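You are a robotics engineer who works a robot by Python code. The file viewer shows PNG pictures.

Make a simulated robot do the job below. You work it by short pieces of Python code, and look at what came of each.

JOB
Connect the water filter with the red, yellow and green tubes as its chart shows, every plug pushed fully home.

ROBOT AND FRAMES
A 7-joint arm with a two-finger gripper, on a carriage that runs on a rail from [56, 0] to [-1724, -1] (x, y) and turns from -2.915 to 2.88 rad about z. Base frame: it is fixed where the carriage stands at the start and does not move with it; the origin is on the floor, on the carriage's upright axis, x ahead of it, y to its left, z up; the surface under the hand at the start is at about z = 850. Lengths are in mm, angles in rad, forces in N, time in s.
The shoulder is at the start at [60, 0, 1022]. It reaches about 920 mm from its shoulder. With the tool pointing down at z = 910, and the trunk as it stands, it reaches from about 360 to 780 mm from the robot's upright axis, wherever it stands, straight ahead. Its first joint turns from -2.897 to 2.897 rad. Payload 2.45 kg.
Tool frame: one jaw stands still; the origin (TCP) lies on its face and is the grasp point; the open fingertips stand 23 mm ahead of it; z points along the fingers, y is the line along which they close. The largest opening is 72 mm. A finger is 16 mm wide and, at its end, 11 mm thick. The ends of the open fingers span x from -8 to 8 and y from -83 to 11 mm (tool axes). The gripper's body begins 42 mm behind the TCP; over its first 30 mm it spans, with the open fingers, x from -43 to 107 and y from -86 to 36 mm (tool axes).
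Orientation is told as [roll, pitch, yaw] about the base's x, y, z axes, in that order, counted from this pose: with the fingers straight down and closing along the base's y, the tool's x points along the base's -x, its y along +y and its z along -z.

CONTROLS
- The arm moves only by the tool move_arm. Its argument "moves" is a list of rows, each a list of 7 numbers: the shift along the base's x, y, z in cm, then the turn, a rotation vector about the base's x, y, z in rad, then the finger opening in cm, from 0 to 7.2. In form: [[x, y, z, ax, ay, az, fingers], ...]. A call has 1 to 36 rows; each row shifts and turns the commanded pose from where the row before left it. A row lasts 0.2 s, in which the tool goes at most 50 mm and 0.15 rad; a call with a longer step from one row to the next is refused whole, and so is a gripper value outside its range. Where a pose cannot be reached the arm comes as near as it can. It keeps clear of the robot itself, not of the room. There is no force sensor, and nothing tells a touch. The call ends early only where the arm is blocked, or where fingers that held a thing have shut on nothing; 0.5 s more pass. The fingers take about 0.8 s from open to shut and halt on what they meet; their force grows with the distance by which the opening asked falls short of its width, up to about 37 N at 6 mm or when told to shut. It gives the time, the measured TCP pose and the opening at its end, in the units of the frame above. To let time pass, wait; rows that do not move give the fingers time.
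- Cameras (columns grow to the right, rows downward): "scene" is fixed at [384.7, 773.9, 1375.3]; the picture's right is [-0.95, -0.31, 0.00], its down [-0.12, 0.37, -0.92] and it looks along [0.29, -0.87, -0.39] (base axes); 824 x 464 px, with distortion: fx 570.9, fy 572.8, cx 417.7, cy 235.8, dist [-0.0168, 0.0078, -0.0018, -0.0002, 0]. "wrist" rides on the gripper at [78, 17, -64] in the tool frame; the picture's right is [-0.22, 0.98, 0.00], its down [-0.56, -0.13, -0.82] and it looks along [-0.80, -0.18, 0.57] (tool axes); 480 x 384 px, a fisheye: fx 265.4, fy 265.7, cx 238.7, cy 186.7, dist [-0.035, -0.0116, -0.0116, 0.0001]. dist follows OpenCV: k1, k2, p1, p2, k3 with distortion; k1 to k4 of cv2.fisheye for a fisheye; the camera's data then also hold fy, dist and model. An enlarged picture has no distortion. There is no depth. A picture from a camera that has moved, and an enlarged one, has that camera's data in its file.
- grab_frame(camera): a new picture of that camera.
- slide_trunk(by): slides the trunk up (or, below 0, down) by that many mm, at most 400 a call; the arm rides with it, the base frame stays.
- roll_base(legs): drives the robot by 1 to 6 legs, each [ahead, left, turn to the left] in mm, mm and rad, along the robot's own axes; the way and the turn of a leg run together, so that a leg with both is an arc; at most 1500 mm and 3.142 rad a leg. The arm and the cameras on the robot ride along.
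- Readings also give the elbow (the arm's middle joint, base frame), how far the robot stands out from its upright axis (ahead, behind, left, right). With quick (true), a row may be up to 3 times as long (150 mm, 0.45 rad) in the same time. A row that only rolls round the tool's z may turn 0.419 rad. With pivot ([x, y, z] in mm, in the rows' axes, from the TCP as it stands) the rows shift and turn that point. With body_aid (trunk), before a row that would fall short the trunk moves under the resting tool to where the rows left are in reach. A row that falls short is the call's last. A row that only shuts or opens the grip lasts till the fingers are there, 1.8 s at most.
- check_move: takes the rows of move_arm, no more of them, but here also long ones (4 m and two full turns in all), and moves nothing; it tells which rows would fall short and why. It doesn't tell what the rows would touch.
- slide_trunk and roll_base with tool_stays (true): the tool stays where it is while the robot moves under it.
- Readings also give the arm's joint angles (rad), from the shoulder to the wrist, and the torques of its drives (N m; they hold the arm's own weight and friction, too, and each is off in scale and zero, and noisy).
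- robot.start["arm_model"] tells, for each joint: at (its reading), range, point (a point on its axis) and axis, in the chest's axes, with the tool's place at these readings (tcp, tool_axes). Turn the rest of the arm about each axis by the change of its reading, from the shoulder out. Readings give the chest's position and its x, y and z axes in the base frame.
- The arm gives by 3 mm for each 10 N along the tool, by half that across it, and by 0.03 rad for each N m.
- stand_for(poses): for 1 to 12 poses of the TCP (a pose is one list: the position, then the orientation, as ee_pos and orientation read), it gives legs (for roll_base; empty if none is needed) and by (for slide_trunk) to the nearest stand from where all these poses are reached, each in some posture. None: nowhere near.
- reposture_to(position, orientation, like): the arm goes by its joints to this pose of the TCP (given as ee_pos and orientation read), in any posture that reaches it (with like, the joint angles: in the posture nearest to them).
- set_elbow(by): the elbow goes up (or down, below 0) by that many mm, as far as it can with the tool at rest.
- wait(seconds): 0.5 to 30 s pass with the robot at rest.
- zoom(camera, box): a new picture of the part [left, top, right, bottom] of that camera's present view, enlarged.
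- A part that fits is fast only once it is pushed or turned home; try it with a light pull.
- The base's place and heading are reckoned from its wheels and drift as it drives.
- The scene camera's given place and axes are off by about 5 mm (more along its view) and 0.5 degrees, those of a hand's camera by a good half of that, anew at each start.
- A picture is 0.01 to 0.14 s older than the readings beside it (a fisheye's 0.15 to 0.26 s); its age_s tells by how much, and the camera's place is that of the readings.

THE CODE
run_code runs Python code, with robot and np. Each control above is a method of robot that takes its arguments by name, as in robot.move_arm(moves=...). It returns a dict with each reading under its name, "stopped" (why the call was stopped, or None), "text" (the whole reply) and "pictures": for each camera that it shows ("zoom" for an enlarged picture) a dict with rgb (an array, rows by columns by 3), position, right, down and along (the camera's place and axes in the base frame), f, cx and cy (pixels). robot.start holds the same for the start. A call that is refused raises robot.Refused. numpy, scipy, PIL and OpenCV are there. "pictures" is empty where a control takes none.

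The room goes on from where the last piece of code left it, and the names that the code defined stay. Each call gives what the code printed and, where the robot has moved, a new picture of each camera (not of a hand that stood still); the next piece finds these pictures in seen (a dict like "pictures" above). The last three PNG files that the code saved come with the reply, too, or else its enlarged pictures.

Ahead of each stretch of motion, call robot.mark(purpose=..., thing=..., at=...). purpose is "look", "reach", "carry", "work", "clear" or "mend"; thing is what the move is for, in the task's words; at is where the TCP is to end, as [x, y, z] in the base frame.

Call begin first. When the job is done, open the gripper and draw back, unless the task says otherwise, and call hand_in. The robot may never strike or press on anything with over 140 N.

Request:
begin()

```text
The code runs in /workdir/runs/start0.
time_s: 0.0
ee_pos: [451.8, 147.2, 1256.5]
orientation: [0.0, 0.0, 0.0]
width: 72.2
joint angles: [0.171, 0.159, 0.63, 1.497, -0.672, 1.833, -0.119]
joint torques: [-1.25, -13.66, 1.7, -8.26, 0.0, -0.15, -0.06]
elbow: [155.4, 5.0, 1418.2]
trunk travel left (down, up): [-505.0, 85.0]
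robot x, y, heading: [1.1, -0.1, -0.002]
stands out: [499.0, 1934.0, 223.0, 218.0]
chest position: [1.4, -0.3, 1022.8]
chest axes: [[1.0, 0.0, 0.0], [0.0, 1.0, 0.0], [0.0, 0.0, 1.0]]
at 0 s; pictures: scene, wrist
```

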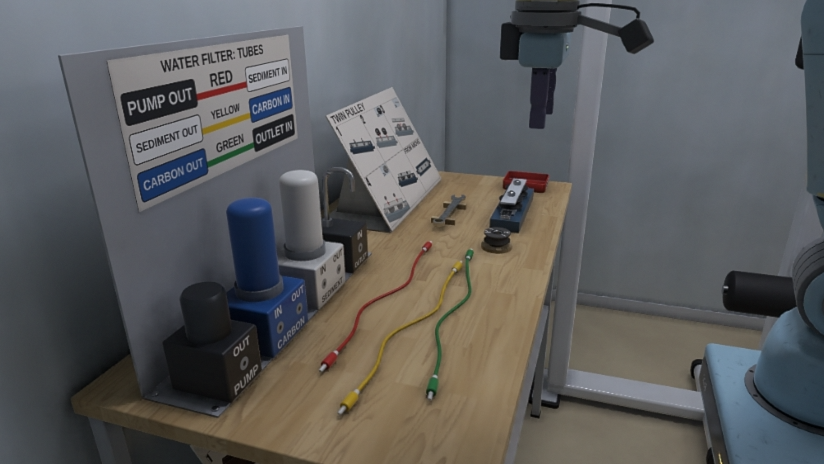

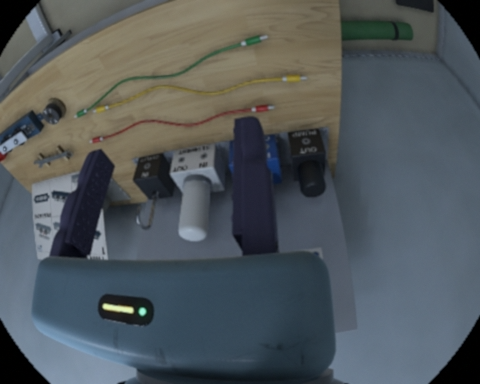

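```python
import cv2, json
from PIL import Image
print(robot.start.keys())
for k,v in robot.start.items():
    if k not in ('pictures',): print(k, v)
for c,p in robot.start['pictures'].items():
    print(c,{k:v for k,v in p.items() if k!='rgb'})
z1=robot.zoom(camera='scene',box=[90,20,330,220])
z2=robot.zoom(camera='scene',box=[150,200,400,420])
z3=robot.zoom(camera='scene',box=[300,220,520,430])
print(z3['text'], {k:v for k,v in z3['pictures']['zoom'].items() if k!='rgb'})
```

```text
dict_keys(['stopped', 'text', 'time_s', 'ee_pos', 'orientation', 'width', 'joint angles', 'joint torques', 'elbow', 'trunk travel left (down, up)', 'robot x, y, heading', 'stands out', 'chest position', 'chest axes', 'pictures', 'arm_model'])
stopped None
text time_s: 0.0
ee_pos: [451.8, 147.2, 1256.5]
orientation: [0.0, 0.0, 0.0]
width: 72.2
joint angles: [0.171, 0.159, 0.63, 1.497, -0.672, 1.833, -0.119]
joint torques: [-1.25, -13.66, 1.7, -8.26, 0.0, -0.15, -0.06]
elbow: [155.4, 5.0, 1418.2]
trunk travel left (down, up): [-505.0, 85.0]
robot x, y, heading: [1.1, -0.1, -0.002]
stands out: [499.0, 1934.0, 223.0, 218.0]
chest position: [1.4, -0.3, 1022.8]
chest axes: [[1.0, 0.0, 0.0], [0.0, 1.0, 0.0], [0.0, 0.0, 1.0]]
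time_s 0.0
ee_pos [451.8, 147.2, 1256.5]
orientation [0.0, 0.0, 0.0]
width 72.2
joint angles [0.171, 0.159, 0.63, 1.497, -0.672, 1.833, -0.119]
joint torques [-1.25, -13.66, 1.7, -8.26, 0.0, -0.15, -0.06]
elbow [155.4, 5.0, 1418.2]
trunk travel left (down, up) [-505.0, 85.0]
robot x, y, heading [1.1, -0.1, -0.002]
stands out [499.0, 1934.0, 223.0, 218.0]
chest position [1.4, -0.3, 1022.8]
chest axes [[1.0, 0.0, 0.0], [0.0, 1.0, 0.0], [0.0, 0.0, 1.0]]
arm_model {'at': [0.17104, 0.15952, 0.63024, 1.49732, -0.67125, 1.83242, -0.11903], 'range': [[-2.86234, 2.86234], [-1.46608, 2.05949], [-2.56563, 2.56563], [0.03491, 2.56563], [-2.86234, 2.86234], [-2.86234, 2.86234], [-3.00197, 3.00197]], 'point': [[60.0, 0.0, -168.4], [60.0, 0.0, 0.0], [79.1, -3.3, 120.2], [157.5, 6.1, 395.8], [253.8, 49.6, 428.1], [451.2, 147.0, 415.9], [451.2, 147.0, 345.9]], 'axis': [[0.0, 0.0, -1.0], [0.1702, 0.9854, 0.0], [0.1565, -0.027, 0.9873], [-0.4359, 0.8951, 0.0936], [0.8954, 0.4418, -0.0555], [0.1032, 0.86, -0.4997], [0.0005, 0.0005, -1.0]], 'slides': [False, False, False, False, False, False, False], 'tcp': [451.3, 147.1, 234.3], 'tool_axes': [[-1.0, 0.0001, -0.0005], [0.0001, 1.0, 0.0005], [0.0005, 0.0005, -1.0]]}
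scene {'position': array([ 384.7,  773.9, 1375.3]), 'right': array([-0.9503, -0.3114,  0.    ]), 'down': array([-0.1226,  0.3742, -0.9192]), 'along': array([ 0.2863, -0.8735, -0.3938]), 'f': 570.9, 'cx': 417.7, 'cy': 235.8, 'fy': 572.8, 'dist': array([-0.0168,  0.0078, -0.0018, -0.0002,  0.    ]), 'model': 'radial', 'age_s': 0.041}
wrist {'position': array([ 373. ,  166.5, 1320.9]), 'right': array([0.2171, 0.9761, 0.0016]), 'down': array([ 0.5587, -0.1256,  0.8198]), 'along': array([ 0.8004, -0.1772, -0.5727]), 'f': 265.4, 'cx': 238.7, 'cy': 186.7, 'fy': 265.7, 'dist': array([-0.035 , -0.0116, -0.0116,  0.0001]), 'model': 'fisheye', 'age_s': 0.239}
2.19 times; it has an f, cx and cy of its own {'position': array([ 384.7,  773.9, 1375.3]), 'right': array([-0.9503, -0.3114,  0.    ]), 'down': array([-0.1226,  0.3742, -0.9192]), 'along': array([ 0.2863, -0.8735, -0.3938]), 'f': 1249.3, 'cx': 428.7, 'cy': 34.3, 'age_s': 0.041}
at 0 s; pictures: 002_zoom.png, 003_zoom.png, 004_zoom.png
```

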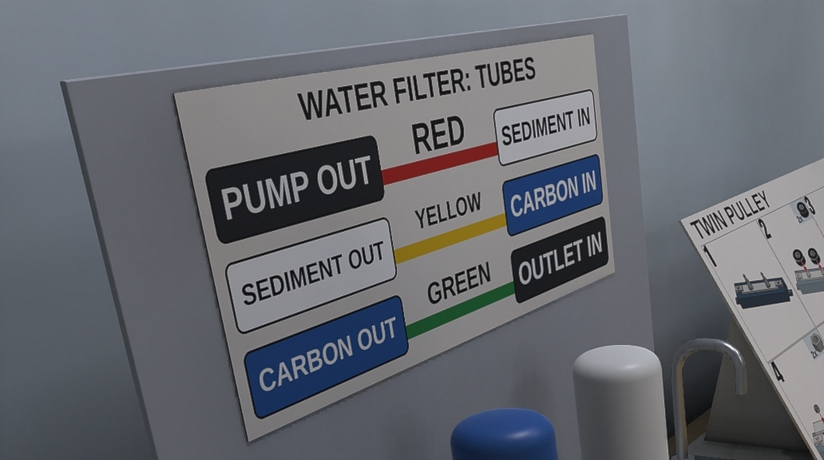

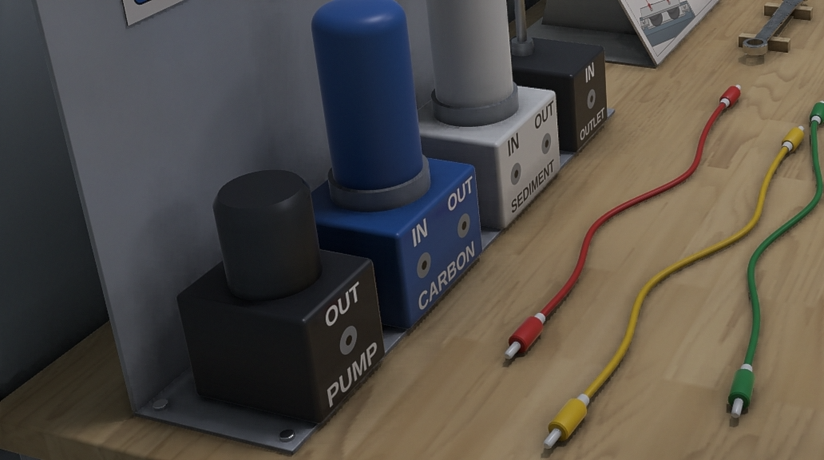

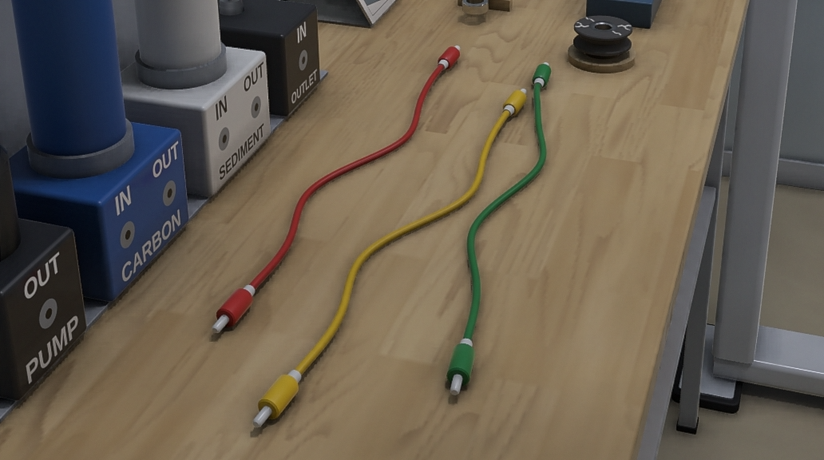

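```python
def ray(p,u,v):
    if p.get('model')=='fisheye':
        K=np.array([[p['f'],0,p['cx']],[0,p['fy'],p['cy']],[0,0,1.]])
        x,y=cv2.fisheye.undistortPoints(np.array([[[u,v]]],float),K,np.array(p['dist'],float))[0,0]
    elif p.get('model')=='radial':
        K=np.array([[p['f'],0,p['cx']],[0,p['fy'],p['cy']],[0,0,1.]])
        x,y=cv2.undistortPoints(np.array([[[u,v]]],float),K,np.array(p['dist'],float))[0,0]
    else:
        x=(u-p['cx'])/p['f']; y=(v-p['cy'])/p.get('fy',p['f'])
    d=x*np.array(p['right'])+y*np.array(p['down'])+np.array(p['along'])
    return np.array(p['position'],float), d/np.linalg.norm(d)
def onz(p,u,v,z):
    o,d=ray(p,u,v); return o+d*(z-o[2])/d[2]
def proj(p,P):
    P=np.atleast_2d(np.array(P,float))-np.array(p['position'])
    C=np.stack([P@p['right'],P@p['down'],P@p['along']],1)
    K=np.array([[p['f'],0,p['cx']],[0,p.get('fy',p['f']),p['cy']],[0,0,1.]])
    if p.get('model')=='fisheye':
        return cv2.fisheye.projectPoints(C[None],np.zeros(3),np.zeros(3),K,np.array(p['dist'],float))[0][0]
    d=np.array(p['dist'],float) if p.get('model')=='radial' else np.zeros(5)
    return cv2.projectPoints(C,np.zeros(3),np.zeros(3),K,d)[0][:,0]
def tri(rs):
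    A=np.zeros((3,3));b=np.zeros(3)
    for o,d in rs:
        M=np.eye(3)-np.outer(d,d);A+=M;b+=M@o
    P=np.linalg.solve(A,b)
    return P,[round(float(np.linalg.norm(np.cross(P-o,d))),2) for o,d in rs]
def zoom(cam,box):
    return robot.zoom(camera=cam,box=[float(b) for b in box])['pictures']['zoom']
def save(p,name):
    Image.fromarray(p['rgb'] if isinstance(p,dict) else p).save(name)
np.set_printoptions(precision=2,suppress=True,linewidth=150)
sA=zoom('scene',[215,290,353,368+10]); sB=zoom('scene',[270,225,408,303]); sC=zoom('scene',[305,340,445,420])
S0=robot.start['pictures']['scene'];W0=robot.start['pictures']['wrist']
```

```text
at 0 s; pictures: 005_zoom.png, 006_zoom.png, 007_zoom.png
```

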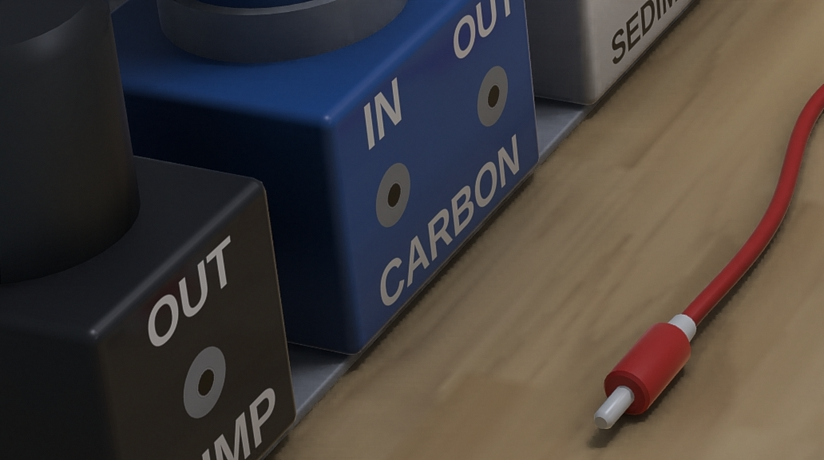

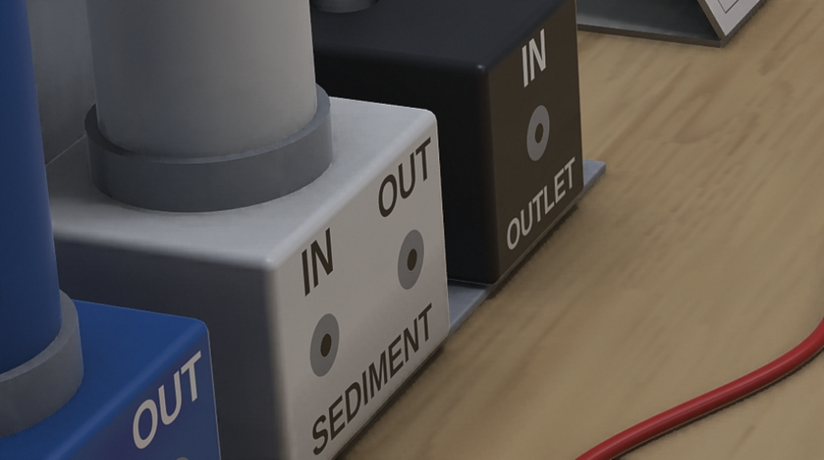

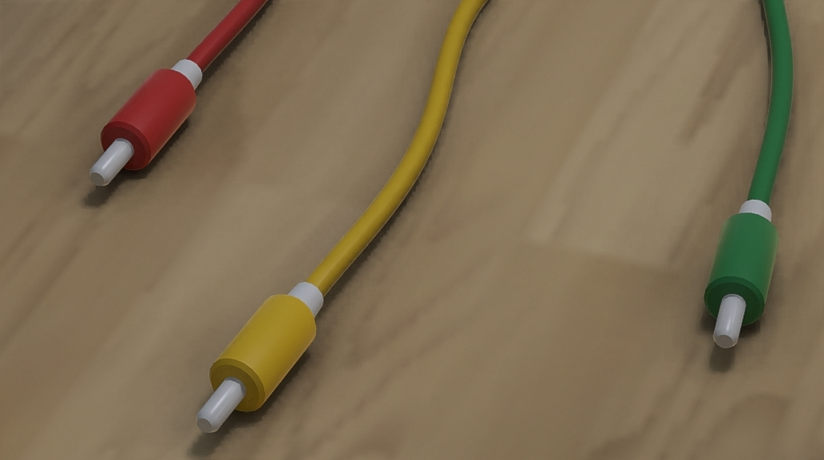

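```python
sD=zoom('scene',[385,220,523,298]); wA=zoom('wrist',[125,110,335,230]); wB=zoom('wrist',[60,10,340,170])
print(wA['rgb'].shape, wB['rgb'].shape)
```

```text
(480, 480, 3) (480, 480, 3)
at 0 s; pictures: 008_zoom.png, 009_zoom.png, 010_zoom.png
```

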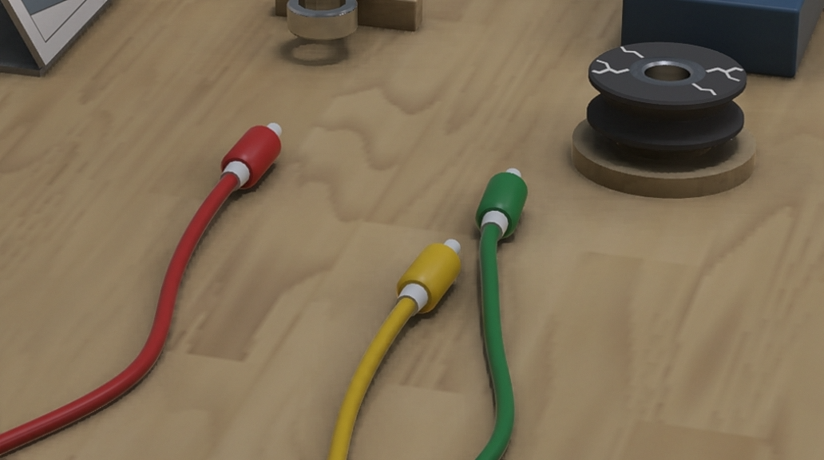

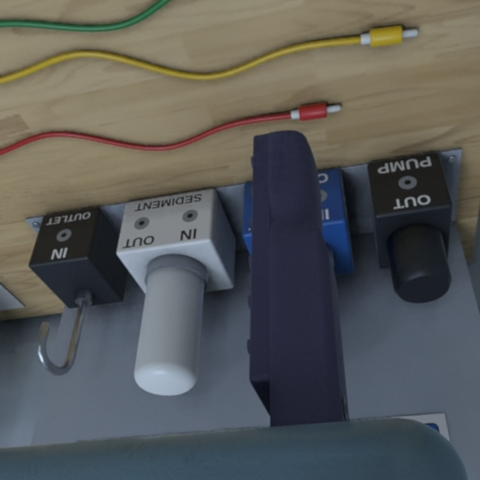

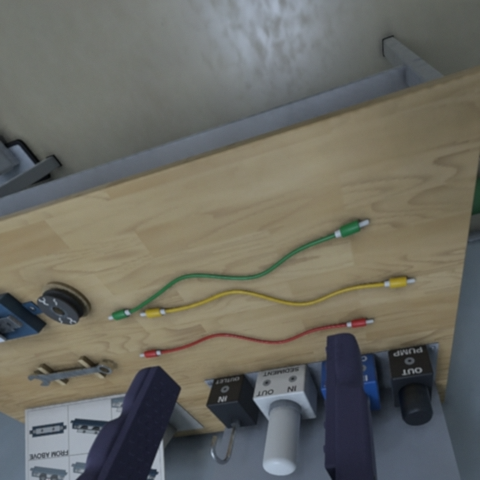

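```python
def wz(u,v,h=40): return zoom('wrist',[u-h,v-h,u+h,v+h])
w1=wz(295,145); w2=wz(175,165); w3=wz(275,80,45)
for w in (w1,w2,w3): print({k:v for k,v in w.items() if k!='rgb'})
```

```text
{'position': array([ 373. ,  166.5, 1320.9]), 'right': array([0.22, 0.98, 0.  ]), 'down': array([ 0.56, -0.13,  0.82]), 'along': array([ 0.8 , -0.18, -0.57]), 'f': 1430.3, 'cx': -88.0, 'cy': 484.9, 'age_s': 0.239}
{'position': array([ 373. ,  166.5, 1320.9]), 'right': array([0.22, 0.98, 0.  ]), 'down': array([ 0.56, -0.13,  0.82]), 'along': array([ 0.8 , -0.18, -0.57]), 'f': 1436.9, 'cx': 608.7, 'cy': 368.3, 'age_s': 0.239}
{'position': array([ 373. ,  166.5, 1320.9]), 'right': array([0.22, 0.98, 0.  ]), 'down': array([ 0.56, -0.13,  0.82]), 'along': array([ 0.8 , -0.18, -0.57]), 'f': 1073.9, 'cx': 62.9, 'cy': 734.4, 'age_s': 0.239}
at 0 s; pictures: 011_zoom.png, 012_zoom.png, 013_zoom.png
```

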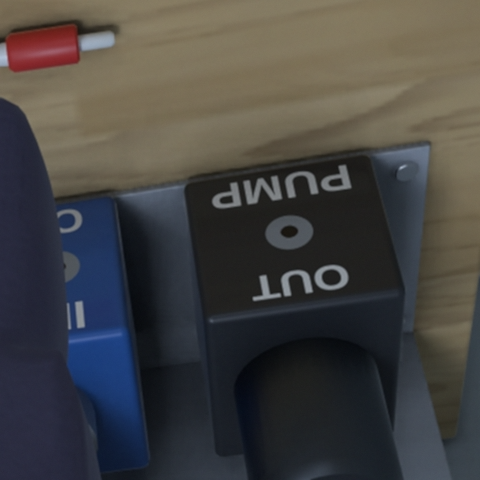

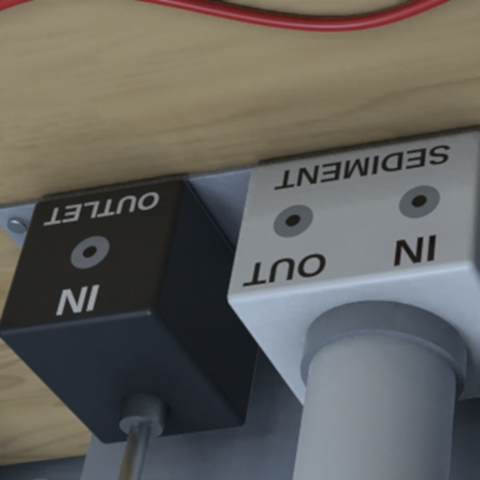

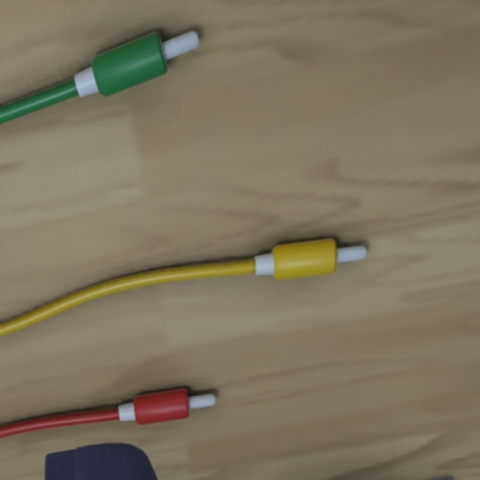

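```python
w4=wz(95,122); w5=wz(250,45)
```

```text
at 0 s; pictures: 014_zoom.png, 015_zoom.png
```

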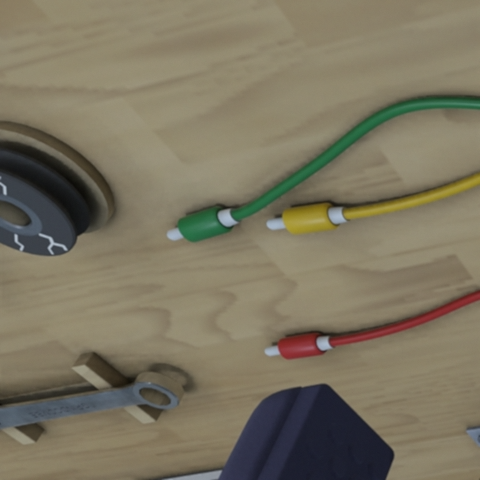

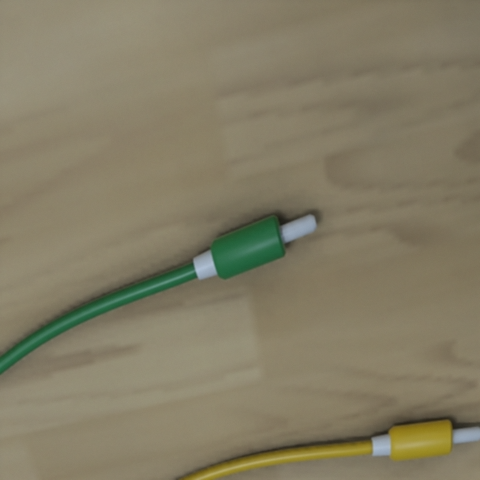

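```python
pts={
'pump':[(sA,205,382),(w1,289.3,232)],
'sedin':[(sB,325,345),(w2,419,201.5)],
'sedout':[(sB,411,259),(w2,293,220.5)],
'outlet':[(sB,538.5,133),(w2,90,252)],
'carbin':[(sA,393.5,195),(w1,59,266)],
'redAtip':[(sC,97,179),(w3,216,400)],
'yelAtip':[(sC,205,425),(w3,367,252)],
'grnAtip':[(sC,725,341),(w3,198,39)],
'redAbody':[(sC,149,119),(w3,161,406.5)],
'yelAbody':[(sC,263,353),(w3,304.5,258.5)],
'grnAbody':[(sC,741,268),(w3,130,64)],
'redAcol':[(sC,194,66),(w3,119,413)],
'yelAcol':[(sC,313,290),(w3,255,265)],
'grnAcol':[(sC,758,204),(w3,77,85)],
'redBtip':[(sD,277,126),(w4,265,352)],
'yelBtip':[(sD,455,243),(w4,267,225)],
'grnBtip':[(sD,515,172),(w4,168,236)],
'redBbody':[(sD,251,157),(w4,300,346)],
'yelBbody':[(sD,429,277),(w4,309,218)],
'grnBbody':[(sD,501.5,204),(w4,205,224)],
'redBcol':[(sD,232,178),(w4,330,342)],
'yelBcol':[(sD,410,302),(w4,344,213)],
'grnBcol':[(sD,493,229),(w4,236,215)],
}
P3={}
for k,v in pts.items():
    P,e=tri([ray(*a) for a in v]);P3[k]=P;print(k,P,e, onz(*v[0],858),onz(*v[1],858))
```

```text
pump [816.29 226.26 902.82] [0.65, 0.65] [858.2  173.66 858.  ] [862.78 232.65 858.  ]
sedin [814.71 -15.42 904.97] [1.12, 1.12] [859.31 -95.87 858.  ] [862.79 -35.47 858.  ]
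sedout [814.01 -73.35 905.8 ] [1.38, 1.38] [ 859.77 -161.77  858.  ] [ 862.56 -100.19  858.  ]
outlet [ 813.   -170.55  907.05] [1.44, 1.44] [ 860.01 -272.03  858.  ] [ 862.81 -209.38  858.  ]
carbin [815.   131.91 903.93] [1.11, 1.11] [858.56  68.06 858.  ] [861.9  128.26 858.  ]
redAtip [733.03 167.08 867.77] [0.13, 0.13] [739.91 155.28 858.  ] [740.62 167.1  858.  ]
yelAtip [667.68 241.54 867.39] [0.08, 0.08] [673.01 231.65 858.  ] [673.68 243.1  858.  ]
grnAtip [563.73 177.56 868.29] [0.37, 0.37] [566.96 165.66 858.  ] [568.47 177.8  858.  ]
redAbody [732.08 139.03 866.9 ] [0.52, 0.52] [738.79 127.48 858.  ] [738.45 138.55 858.  ]
yelAbody [665.52 214.1  866.7 ] [0.38, 0.38] [670.76 204.27 858.  ] [670.66 215.01 858.  ]
grnAbody [567.39 150.71 868.22] [0.18, 0.18] [571.27 138.04 858.  ] [571.58 150.36 858.  ]
redAcol [729.2  117.55 869.83] [0.6, 0.6] [738.   101.65 858.  ] [737.75 116.35 858.  ]
yelAcol [662.36 191.88 869.01] [0.39, 0.39] [668.85 178.96 858.  ] [668.93 192.51 858.  ]
grnAcol [569.3  129.25 871.24] [0.39, 0.39] [574.57 112.09 858.  ] [574.64 128.19 858.  ]
redBtip [ 708.83 -312.03  875.78] [1.21, 1.21] [ 721.84 -352.52  858.  ] [ 720.67 -330.18  858.  ]
yelBtip [ 623.18 -237.53  875.62] [0.68, 0.68] [ 632.36 -274.    858.  ] [ 632.27 -253.14  858.  ]
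grnBtip [ 616.3  -297.21  877.27] [0.71, 0.71] [ 626.06 -339.53  858.  ] [ 626.03 -316.9   858.  ]
redBbody [ 711.47 -288.67  872.89] [1.28, 1.28] [ 722.71 -322.03  858.  ] [ 721.07 -302.84  858.  ]
yelBbody [ 625.51 -212.27  874.06] [0.94, 0.94] [ 634.29 -244.93  858.  ] [ 633.47 -225.39  858.  ]
grnBbody [ 614.69 -270.83  876.53] [0.95, 0.95] [ 624.32 -310.78  858.  ] [ 623.64 -288.5   858.  ]
redBcol [ 711.18 -265.    874.89] [1.28, 1.28] [ 723.77 -301.92  858.  ] [ 722.33 -280.43  858.  ]
yelBcol [ 626.05 -189.35  875.61] [0.93, 0.93] [ 635.62 -224.34  858.  ] [ 634.95 -202.96  858.  ]
grnBcol [ 612.37 -247.56  877.95] [0.71, 0.71] [ 622.31 -289.36  858.  ] [ 622.31 -265.8   858.  ]
at 0 s; pictures: none, as the robot has not moved
```

```python
sG=zoom('scene',[440,0,690,140]); sH=zoom('scene',[150,160,400,300]); sI=zoom('scene',[130,270,380,420])
print(proj(sG,[[451.8,147.2,1256.5],[451.8,147.2,1233.5],[451.8+43,147.2+36,1298.5],[451.8-107,147.2+17,1328.5],[373,166.5,1320.9]]))
```

```text
[[327.83 365.02]
 [321.99 434.57]
 [183.76 241.25]
 [717.35 147.08]
 [610.35 172.4 ]]
at 0 s; pictures: 016_zoom.png, 017_zoom.png, 018_zoom.png
```

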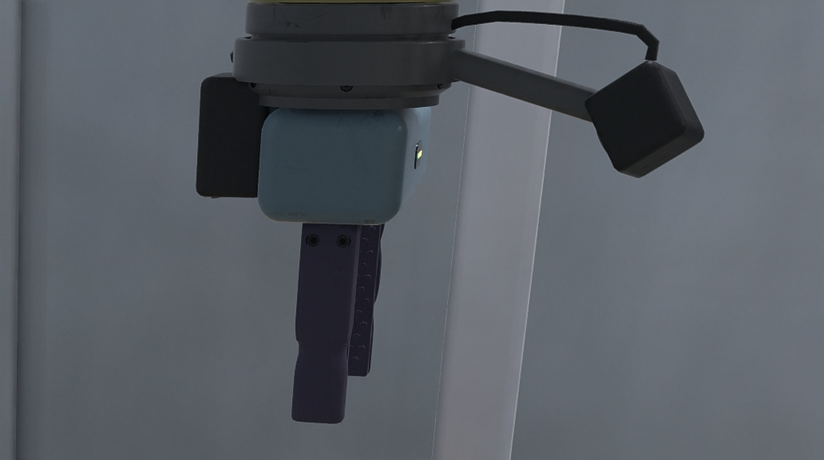

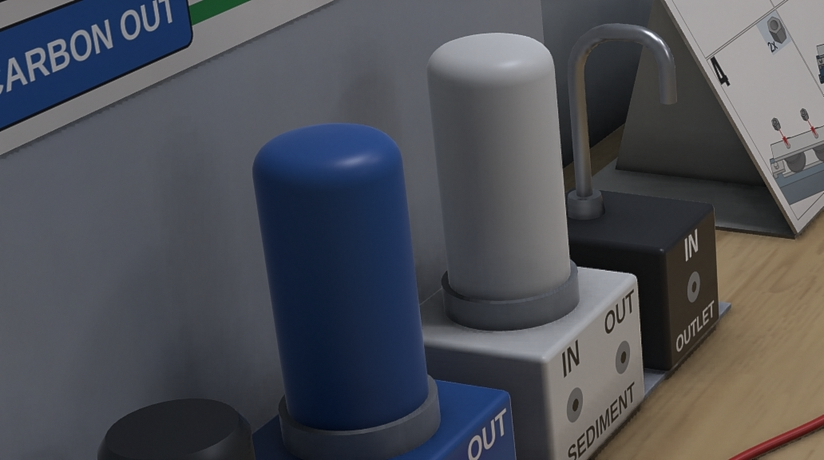

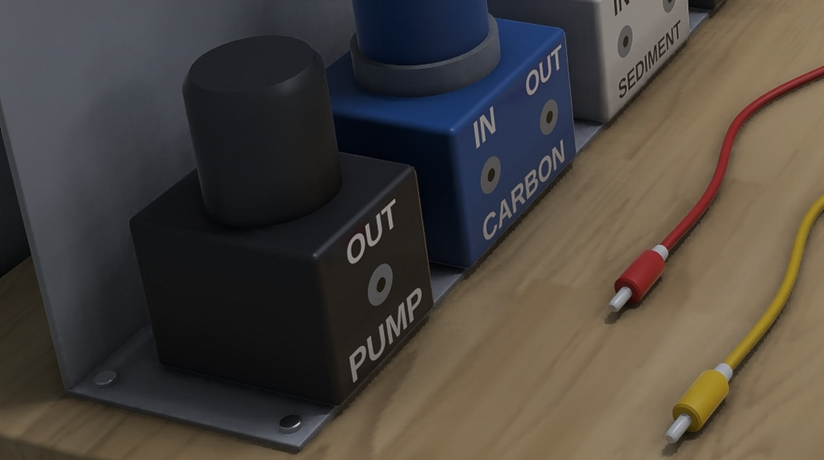

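```python
def onax(p,u,v,ax,val):
    o,d=ray(p,u,v); return o+d*(val-o[ax])/d[ax]
for n,(p,u,v) in {'pump top front near':(sI,317,256),'pump top front far':(sI,415,166),'pump bot near':(sI,337,405),'pump bot far':(sI,432,307),'carb top near':(sI,451,128),'carb top far':(sI,566,28),'carb bot near':(sI,467,267),'carbout':(sA,492.5,96),'sed top near':(sH,543,362),'sed top far':(sH,637,274),'out top near':(sH,665,252),'out top far':(sH,714,203)}.items():
    print(n,onax(p,u,v,0,815))
print('pump back',onax(sI,130,218,1,267))
for n,(p,u,v,y) in {'blue cyl front':(sH,421,350,103),'blue cyl back':(sH,278,350,103),'blue top':(sH,326,148,103),'white front':(sH,565,220,-44),'white back':(sH,441,220,-44),'pump cyl front':(sI,336,150,226),'pump cyl back':(sI,194,150,226),'tap tip':(sH,670,103,-170),'tap top':(sH,620,25,-170),'tap base':(sH,585,205,-170)}.items():
    print(n,onax(p,u,v,1,y))
for n,(u,v,y) in {'tip':(318,422,158),'bodybot':(330,222,183),'blackbot':(197,195,140),'blacktop':(202,76,140),'flange':(233,70,147),'cam low':(637,177,164),'cam far':(704,133,164)}.items():
    print(n,onax(sG,u,v,1,y)-np.array([451.8,147.2,1256.5]))
f1=zoom('scene',[480,65,618,143]); f2=wz(250,140); f3=wz(98,170)
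```

```text
pump top front near [815.   266.47 945.66]
pump top front far [815.   192.42 946.01]
pump bot near [815.   268.92 869.21]
pump bot far [815.   193.5  868.27]
carb top near [815.   161.37 948.6 ]
carb top far [815.    48.94 946.32]
carb bot near [815.   161.92 869.92]
carbout [815.    74.16 906.03]
sed top near [815.    15.45 946.01]
sed top far [815.   -97.22 947.44]
out top near [ 815.   -135.1   945.38]
out top far [ 815.   -208.23  948.15]
pump back [910.89 267.   945.09]
blue cyl front [828.2  103.   991.91]
blue cyl back [906.81 103.   979.81]
blue top [ 866.02  103.   1086.62]
white front [828.91 -44.   999.21]
white back [904.08 -44.   989.6 ]
pump cyl front [830.09 226.   971.23]
pump cyl back [908.03 226.   956.36]
tap tip [ 823.62 -170.   1024.14]
tap top [ 852.84 -170.   1068.34]
tap base [ 883.07 -170.    952.9 ]
tip [  0.49  10.8  -16.55]
bodybot [-0.9  35.8  49.33]
blackbot [47.52 -7.2  51.19]
blacktop [48.   -7.2  87.73]
flange [37.02 -0.2  89.99]
cam low [-86.38  16.8   63.1 ]
cam far [-102.82   16.8    75.73]
at 0 s; pictures: 019_zoom.png, 020_zoom.png, 021_zoom.png
```

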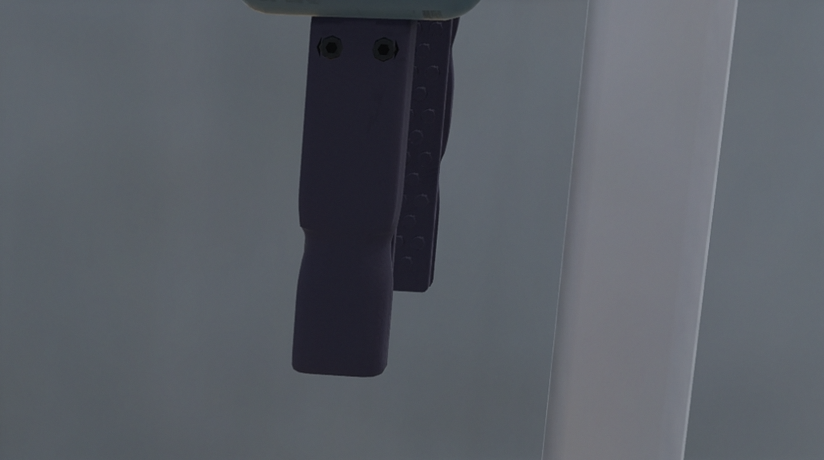

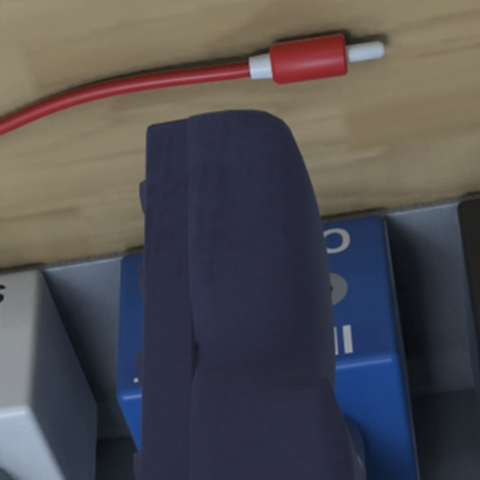

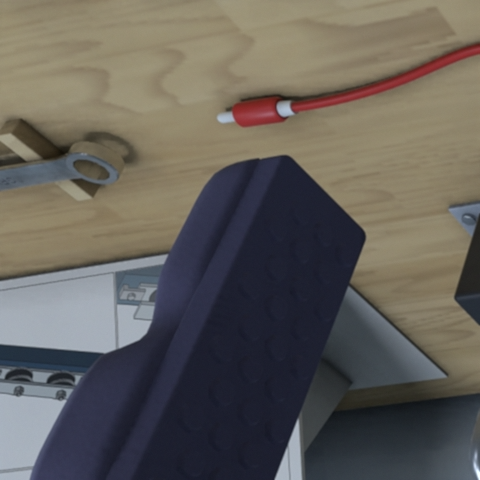

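```python
from scipy.spatial.transform import Rotation as Rot, Slerp
R0=np.diag([-1.,1,-1])
def Rof(o): return Rot.from_euler('xyz',o).as_matrix()@R0
def oof(R): return Rot.from_matrix(R@R0.T).as_euler('xyz')
st=robot.start
T=np.array(st['ee_pos']);Rt=Rof(st['orientation'])
print(proj(f2,[T+Rt@np.array(a) for a in [(8,0,23),(-8,0,23),(8,11,23),(8,0,0)]]))
print(proj(f3,[T+Rt@np.array(a) for a in [(8,-72.2,23),(-8,-72.2,23),(8,-72.2,0),(-8,-72.2,0)]]))
print(proj(f1,[T+Rt@np.array(a) for a in [(8,11,23),(-8,11,23),(8,0,23),(8,-72.2,23)]]))
th=0.35
poses=[[722,133,876,0,-th,1.5],[797,236,912,0,-th,0],[725,-160,876,0,-th,-1.57],[797,-5,912,0,-th,0],[655,208,876,0,-th,1.5],[797,-160,912,0,-th,0],[557,145,876,0,-th,1.7]]
print(robot.stand_for(poses=poses)['text'])
def longrow(p0,R0_,p1,R1,w):
    return list((np.array(p1)-p0)/10)+list(Rot.from_matrix(R1@R0_.T).as_rotvec())+[w]
rows=[];p=T;R=Rt
for q in poses:
    rows.append([float(a) for a in longrow(p,R,q[:3],Rof(q[3:]),3.5)]);p=np.array(q[:3],float);R=Rof(q[3:])
r=robot.check_move(moves=rows);print(r)
```

```text
[[122.01 113.14]
 [169.56 264.47]
 [270.16  86.67]
 [115.89 350.2 ]]
[[267.3  147.38]
 [354.44 233.69]
 [191.23 307.68]
 [295.67 386.52]]
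[[383.65 413.31]
 [294.82 406.98]
 [390.67 400.12]
 [431.84 322.78]]
legs: [[53.6, 0.0, 0.0]]
by: 0.0
{'stopped': None, 'text': 'every row is in reach', 'every row is in reach': '', 'pictures': {}}
at 0 s; pictures: scene, wrist
```

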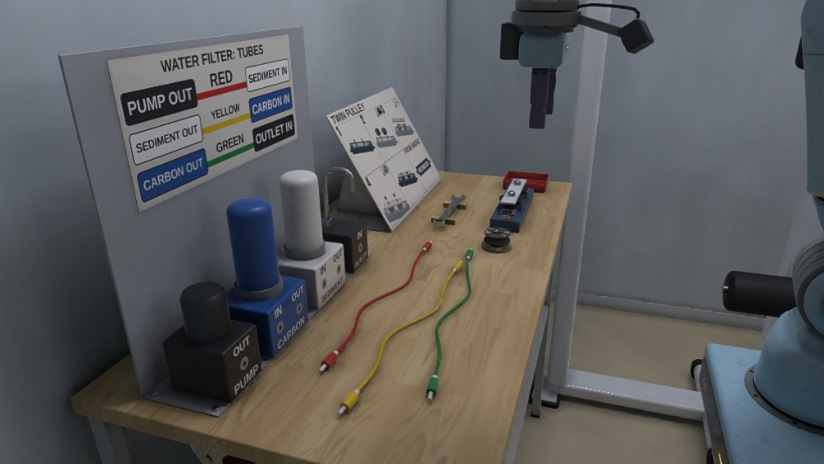

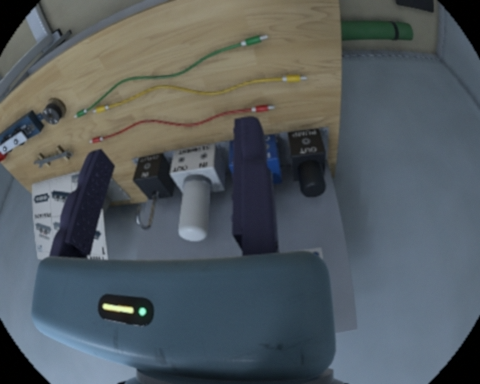

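```python
LOG=[]
state={'p':np.array(st['ee_pos'],float),'R':Rof(st['orientation']),'w':7.2,'last':st}
def show(r):
    print('stopped',r['stopped'],'| t',r['time_s'],'pos',r['ee_pos'],'ori',r['orientation'],'w',r['width'])
    print('   q',r['joint angles'],'tau',r['joint torques'],'chest',r['chest position'])
def plan(wps,vmax=42.,wmax=0.125,ease=True,blend=True,nmin=1):
    # wps: list of (p,R,w); returns list of poses on a smooth path
    P=[state['p']]+[np.array(w[0],float) for w in wps];Rs=[state['R']]+[w[1] for w in wps];W=[state['w']]+[w[2] for w in wps]
    d=[max(np.linalg.norm(P[i+1]-P[i])/vmax,Rot.from_matrix(Rs[i+1]@Rs[i].T).magnitude()/wmax,1e-3) for i in range(len(wps))]
    s=np.concatenate([[0],np.cumsum(d)]);L=s[-1]
    sl=Slerp(s,Rot.from_matrix(np.array(Rs)));P=np.array(P)
    if ease and L>1.0:
        n=max(int(np.ceil(L+1.0)),nmin); v=np.ones(n); v[0]=v[-1]=0.5
    else:
        n=max(int(np.ceil(L)),nmin); v=np.ones(n)
    ss=np.cumsum(v)/v.sum()*L
    out=[]
    for x in ss:
        h=min(0.8,x,L-x) if blend else 0; h=max(h,0)
        xs=np.clip(np.linspace(x-h,x+h,9),0,L)
        p=np.array([np.interp(xs,s,P[:,k]).mean() for k in range(3)])
        out.append((p,sl(xs).mean().as_matrix(),float(np.interp(x,s,W))))
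    return out
def torows(poses):
    rows=[];p=state['p'];R=state['R']
    for q,Q,w in poses:
        rows.append([float(a) for a in longrow(p,R,q,Q,w)]);p=q;R=Q
    return rows
def go(wps,**k):
    poses=plan(wps,**k);rows=torows(poses)
    r=robot.move_arm(moves=rows)
    state.update(p=poses[-1][0],R=poses[-1][1],w=poses[-1][2],last=r)
    show(r);print('   rows',len(rows),'cmd',state['p'],'err',np.array(r['ee_pos'])-state['p'],'rot err mrad',1000*Rot.from_matrix(Rof(r['orientation'])@state['R'].T).as_rotvec())
    if r['stopped']: print(r['text'])
    LOG.append(r);return r
def tag(p,r=None):
    r=r or state['last'];p['T']=np.array(r['ee_pos'],float);p['Rt']=Rof(r['orientation']);return p
for p in (w1,w2,w3,w4,w5,f2,f3,W0): tag(p,st);p['cam']='wrist'
for p in (sA,sB,sC,sD,sG,sH,sI,f1,S0): tag(p,st);p['cam']='scene'
def zoom(cam,box):
    p=robot.zoom(camera=cam,box=[float(b) for b in box])['pictures']['zoom'];p['cam']=cam;return tag(p)
robot.mark(purpose='reach',thing='red tube, plug for PUMP OUT',at=[722,133,876])
r=robot.roll_base(legs=[[50,0,0]]);print(r['text'])
state.update(p=np.array(r['ee_pos'],float),R=Rof(r['orientation']),last=r)
r=go([([635,140,1050],Rof([0,-0.2,0.75]),4.0)])
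```

```text
time_s: 1.1
ee_pos: [501.5, 147.5, 1256.5]
orientation: [0.0, 0.0, 0.0]
width: 72.2
joint angles: [0.171, 0.159, 0.63, 1.497, -0.672, 1.833, -0.119]
joint torques: [-1.02, -13.63, 1.54, -8.16, -0.06, -0.2, -0.04]
elbow: [207.3, 9.1, 1417.8]
trunk travel left (down, up): [-505.0, 85.0]
robot x, y, heading: [48.3, -1.4, -0.001]
stands out: [500.0, 1983.0, 223.0, 219.0]
chest position: [50.2, -0.4, 1021.9]
chest axes: [[1.0, 0.0, -0.0002], [0.0, 1.0, 0.0], [0.0002, 0.0, 1.0]]
stopped None | t 3.3 pos [634.1, 139.5, 1050.6] ori [-0.001, -0.196, 0.754] w 39.0
   q [0.248, 0.553, 0.696, 1.663, -0.623, 1.025, -0.485] tau [-1.71, -22.03, 3.89, -7.28, -0.05, -0.35, -0.03] chest [50.4, -0.5, 1022.3]
   rows 8 cmd [ 635.  140. 1050.] err [-0.9 -0.5  0.6] rot err mrad [-3.45  2.25  3.8 ]
at 3 s; pictures: scene, wrist
```

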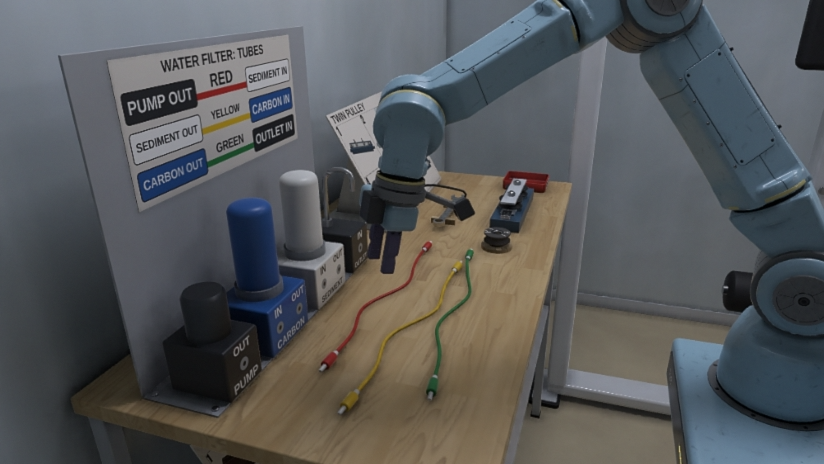

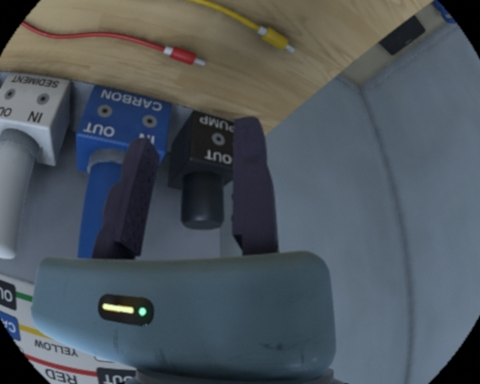

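```python
W1=tag(dict(seen['wrist']));W1['cam']='wrist'
a1=wz(215,140);a2=wz(127,116);a3=wz(35,100,35)
for p in (W0,W1,a1):
    print(p['Rt'].T@(p['position']-p['T']), [np.round(p['Rt'].T@p[k],4).tolist() for k in ('right','down','along')])
```

```text
[ 78.8  19.3 -64.4] [[-0.2171, 0.9761, -0.0016], [-0.5587, -0.1256, -0.8198], [-0.8004, -0.1772, 0.5727]]
[ 76.66  16.92 -64.58] [[-0.219, 0.9757, -0.001], [-0.5578, -0.126, -0.8203], [-0.8007, -0.179, 0.5719]]
[ 76.66  16.92 -64.58] [[-0.219, 0.9757, -0.001], [-0.5578, -0.126, -0.8203], [-0.8007, -0.179, 0.5719]]
at 3 s; pictures: 028_zoom.png, 029_zoom.png, 030_zoom.png
```

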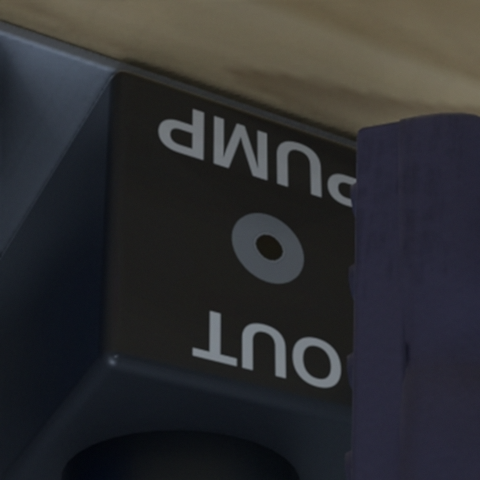

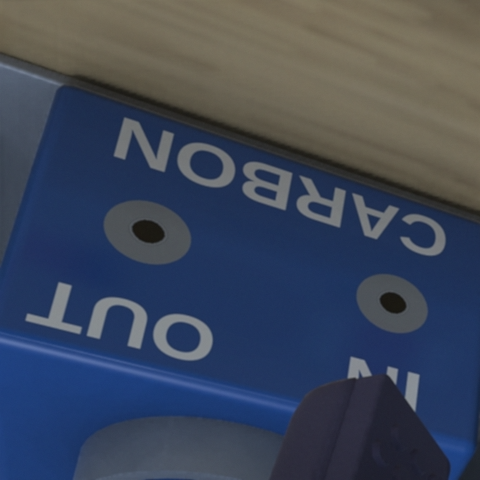

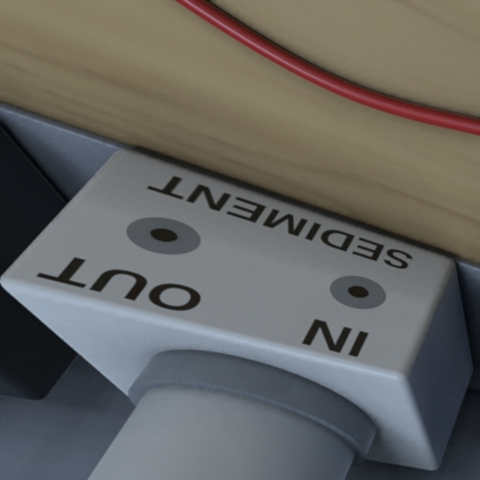

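```python
def sz(u,v,h=69): return zoom('scene',[u-h,v-h*464/824,u+h,v+h*464/824])
a4=wz(184,57);a5=wz(274,40);a6=sz(385,245)
```

```text
at 3 s; pictures: 031_zoom.png, 032_zoom.png, 033_zoom.png
```

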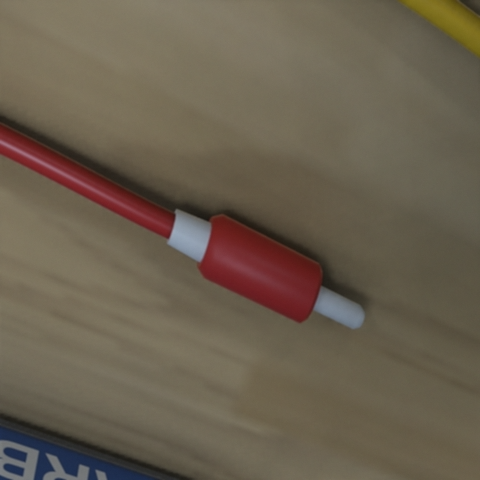

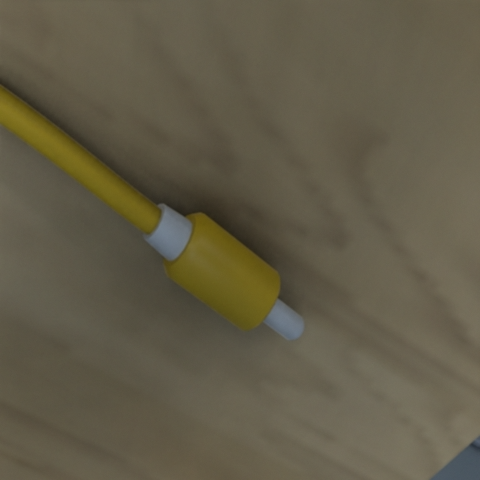

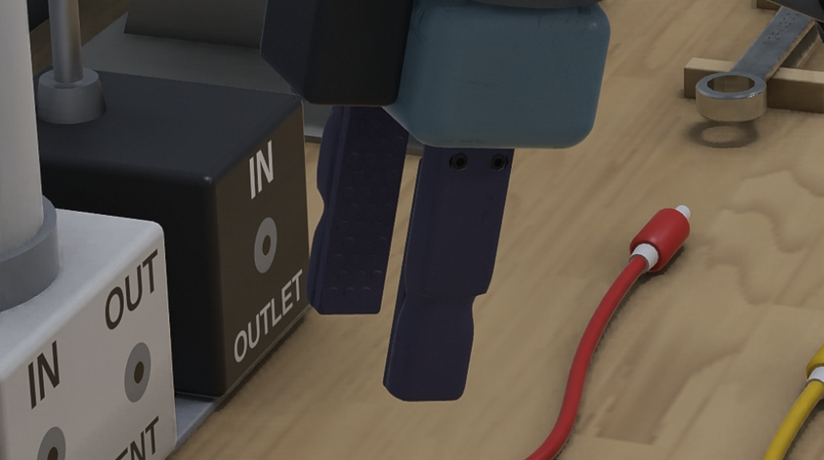

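```python
from scipy.optimize import least_squares
from scipy import ndimage as ndi
def hole(p,u,v,rad=22):
    g=p['rgb'].astype(float).mean(2);g=ndi.gaussian_filter(g,0.7)
    u0,v0=int(round(u)),int(round(v));dark=g[v0-1:v0+2,u0-1:u0+2].mean()
    ang=np.linspace(0,2*np.pi,48,endpoint=False);rr=np.arange(0,rad,0.25);E=[]
    for a in ang:
        pr=ndi.map_coordinates(g,[v+rr*np.sin(a),u+rr*np.cos(a)],order=1)
        d=np.gradient(pr);i0=np.argmax(pr>dark+12);j=max(i0-8,0)+np.argmax(d[max(i0-8,0):i0+14])
        E.append([u+rr[j]*np.cos(a),v+rr[j]*np.sin(a)])
    (cu,cv),ax,an=cv2.fitEllipse(np.array(E,np.float32));return cu,cv,max(ax)
OBS=[]  # (name or tool point, pic, u, v, sigma px)
def addhole(n,p,u,v,rad=22):
    cu,cv,D=hole(p,u,v,rad);OBS.append((n,p,cu,cv,0.5));print(n,round(cu,1),round(cv,1),'diam px',round(D,1))
for k in ('pump','sedin','sedout','outlet'):
    for a in pts[k]: addhole(k,*a)
addhole('carbin',sA,393.5,195);addhole('carbout',sA,493,96)
addhole('pump',a1,269,247);addhole('carbout',a2,148,231);addhole('carbin',a2,393,303);addhole('sedout',a3,164,235);addhole('sedin',a3,358,292)
for k in pts:
    if 'body' in k:
        for a in pts[k]: OBS.append((k,*a,1.5))
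OBS+= [('redAbody',a4,260.5,268,1.5),('yelAbody',a5,222,271,1.5)]
OBS+= [((8,0.3,23),f2,147,125,6),((8,-72.5,23),f3,287,153,6),((-8,-72.5,23),f3,368,236,6),
       ((8,-39.3,23),a2,387,373,8),((-8,-39.3,23),a2,451,466,8),
       ((0,9.5,23),f1,337,375,5),((8,-72.5,23),f1,428,292,4),
       ((8,-39.3,23),a6,380,314,4),((-8,-39.3,23),a6,319,314,4),((-8,0.3,23),a6,384,385,4)]
MR=np.array([[-0.218, 0.976, -0.0013], [-0.5582, -0.1258, -0.820], [-0.8005, -0.178, 0.5723]]).T
MR=Rot.from_matrix(MR).as_matrix();MP=np.array([78,17.5,-64.3])
SR=Rot.from_matrix(np.array([S0['right'],S0['down'],S0['along']]).T).as_matrix();SP=np.array(S0['position'])
CAL={'x':np.zeros(12),'v':{}}
def vkey(p): return tuple(np.round(p['T'],1))
def toolpose(p,cal=None):
    cal=cal or CAL;d=cal['v'].get(vkey(p),np.zeros(6))
    return p['T']+d[:3],Rot.from_rotvec(d[3:]/1000).as_matrix()@p['Rt']
def campose(p,cal=None):
    cal=cal or CAL;x=cal['x']
    if p['cam']=='scene': return SP+x[:3],Rot.from_rotvec(x[3:6]/1000).as_matrix()@SR
    T,R=toolpose(p,cal);return T+R@(MP+x[6:9]),R@Rot.from_rotvec(x[9:12]/1000).as_matrix()@MR
def C(p):
    o,R=campose(p);q=dict(p);q.update(position=o,right=R[:,0],down=R[:,1],along=R[:,2]);return q
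PORTS=['pump','carbin','carbout','sedin','sedout','outlet']
def BA(verbose=False):
    names=sorted({o[0] for o in OBS if isinstance(o[0],str)});vs=sorted({vkey(o[1]) for o in OBS})
    X0=np.array([tri([ray(C(o[1]),o[2],o[3]) for o in OBS if o[0]==n])[0] for n in names])
    def un(x): return {'x':x[:12],'v':{k:x[12+6*i:18+6*i] for i,k in enumerate(vs)}},dict(zip(names,x[12+6*len(vs):].reshape(-1,3)))
    def res(x):
        cal,X=un(x);out=[];cache={}
        for n,p,u,v,s in OBS:
            key=(p['cam'],vkey(p))
            if key not in cache: cache[key]=(campose(p,cal),toolpose(p,cal))
            (o,R),(T,Rt)=cache[key]
            P=X[n] if isinstance(n,str) else T+Rt@np.array(n)
            c=R.T@(P-o);out+=[(p['f']*c[0]/c[2]+p['cx']-u)/s,(p['f']*c[1]/c[2]+p['cy']-v)/s]
        out+=list(x[:12]/np.array([5,5,5,8,8,8,2.5,2.5,2.5,5,5,5]))
        for k in vs: out+=list(cal['v'][k]/np.array([.35,.35,.35,1,1,1]))
        z=np.array([X[n][2] for n in PORTS]);out+=list((z-z.mean())/0.1)
        z=np.array([X[n][2] for n in names if 'body' in n]);out+=list((z-z.mean())/0.3)
        return np.array(out)
    s=least_squares(res,np.concatenate([CAL['x'],np.zeros(6*len(vs)),X0.ravel()]),loss='soft_l1',f_scale=2)
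    cal,X=un(s.x);CAL.update(cal);sd=np.sqrt(np.diag(np.linalg.inv(s.jac.T@s.jac)));_,SD=un(sd)
    print('cost',s.cost,'n',len(s.fun),'cal',cal['x'],'sd',sd[:12])
    for k in vs: print('  view',np.array(k),cal['v'][k])
    for n in names: print('  ',n,X[n],SD[n])
    if verbose:
        for i,o in enumerate(OBS): print(o[0],o[1]['cam'],s.fun[2*i:2*i+2]*o[4])
    return X
X=BA(True)
```

```text
pump 205.6 382.1 diam px 27.1
pump 288.9 231.2 diam px 16.8
sedin 325.5 344.8 diam px 23.5
sedin 418.8 200.6 diam px 15.2
sedout 411.6 259.2 diam px 21.5
sedout 292.5 220.0 diam px 14.9
outlet 538.6 132.8 diam px 20.2
outlet 89.3 251.4 diam px 15.0
carbin 393.6 194.8 diam px 24.0
carbout 493.1 95.9 diam px 22.5
pump 268.9 247.0 diam px 29.6
carbout 147.9 231.1 diam px 32.8
carbin 392.5 302.5 diam px 27.1
sedout 163.5 234.8 diam px 27.3
sedin 357.8 291.4 diam px 20.2
cost 14.470626070023858 n 114 cal [-4.04 -0.07 -3.12  4.44 -3.17  3.52  2.35  1.16 -0.63  2.27  1.8  -0.94] sd [2.24 1.58 1.33 1.24 1.88 3.04 0.51 0.52 0.55 1.94 1.72 2.66]
  view [ 451.8  147.2 1256.5] [-0.06  0.12 -0.1   0.25  0.82  1.38]
  view [ 634.1  139.5 1050.6] [ 0.08 -0.12  0.12  0.38 -0.61 -1.34]
   carbin [819.29 129.66 895.99] [0.9  0.76 0.84]
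   carbout [819.54  69.9  895.99] [0.98 0.78 0.84]
   grnAbody [568.78 148.62 858.72] [0.67 0.8  0.88]
   grnBbody [ 621.97 -290.81  858.67] [1.73 1.91 0.89]
   outlet [ 820.49 -179.86  895.97] [1.57 1.24 0.85]
   pump [818.82 226.08 895.95] [0.85 0.81 0.84]
   redAbody [734.9  137.5  858.56] [0.87 0.69 0.87]
   redBbody [ 719.31 -303.67  858.57] [1.94 1.98 0.9 ]
   sedin [819.76 -19.74 895.98] [1.15 0.91 0.84]
   sedout [820.02 -79.4  895.99] [1.29 1.04 0.85]
   yelAbody [667.27 213.27 858.56] [0.71 0.68 0.85]
   yelBbody [ 631.73 -227.14  858.63] [1.56 1.66 0.89]
pump scene [ 0.12 -0.05]
pump wrist [ 0.12 -0.15]
sedin scene [0.01 0.04]
sedin wrist [0.   0.04]
sedout scene [-0.1   0.05]
sedout wrist [0.1  0.02]
outlet scene [ 0.02 -0.11]
outlet wrist [ 0.07 -0.04]
carbin scene [-0.04  0.06]
carbout scene [-0.06  0.02]
pump wrist [-0.06  0.23]
carbout wrist [-0.01 -0.06]
carbin wrist [-0.03 -0.06]
sedout wrist [-0.07 -0.15]
sedin wrist [-0.01  0.  ]
redAbody scene [ 0.26 -0.29]
redAbody wrist [ 0.03 -0.62]
yelAbody scene [0.43 0.08]
yelAbody wrist [-0.89 -0.23]
grnAbody scene [-0.07  0.87]
grnAbody wrist [-0.83  0.28]
redBbody scene [ 0.31 -0.76]
redBbody wrist [ 0.8  -0.24]
yelBbody scene [0.06 0.23]
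yelBbody wrist [-0.11  0.27]
grnBbody scene [-0.32  0.81]
grnBbody wrist [-0.73  0.26]
redAbody wrist [-0.02  0.5 ]
yelAbody wrist [0.24 0.84]
(8, 0.3, 23) wrist [-4.17 -1.36]
(8, -72.5, 23) wrist [-3.72 -0.64]
(-8, -72.5, 23) wrist [-0.15  1.33]
(8, -39.3, 23) wrist [21.89 -6.46]
(-8, -39.3, 23) wrist [23.96 -2.19]
(0, 9.5, 23) scene [-1.25  1.88]
(8, -72.5, 23) scene [1.27 0.3 ]
(8, -39.3, 23) scene [ 1.55 -2.58]
(-8, -39.3, 23) scene [-0.58 -2.2 ]
(-8, 0.3, 23) scene [-3.97 -3.61]
at 3 s; pictures: none, as the robot has not moved
```

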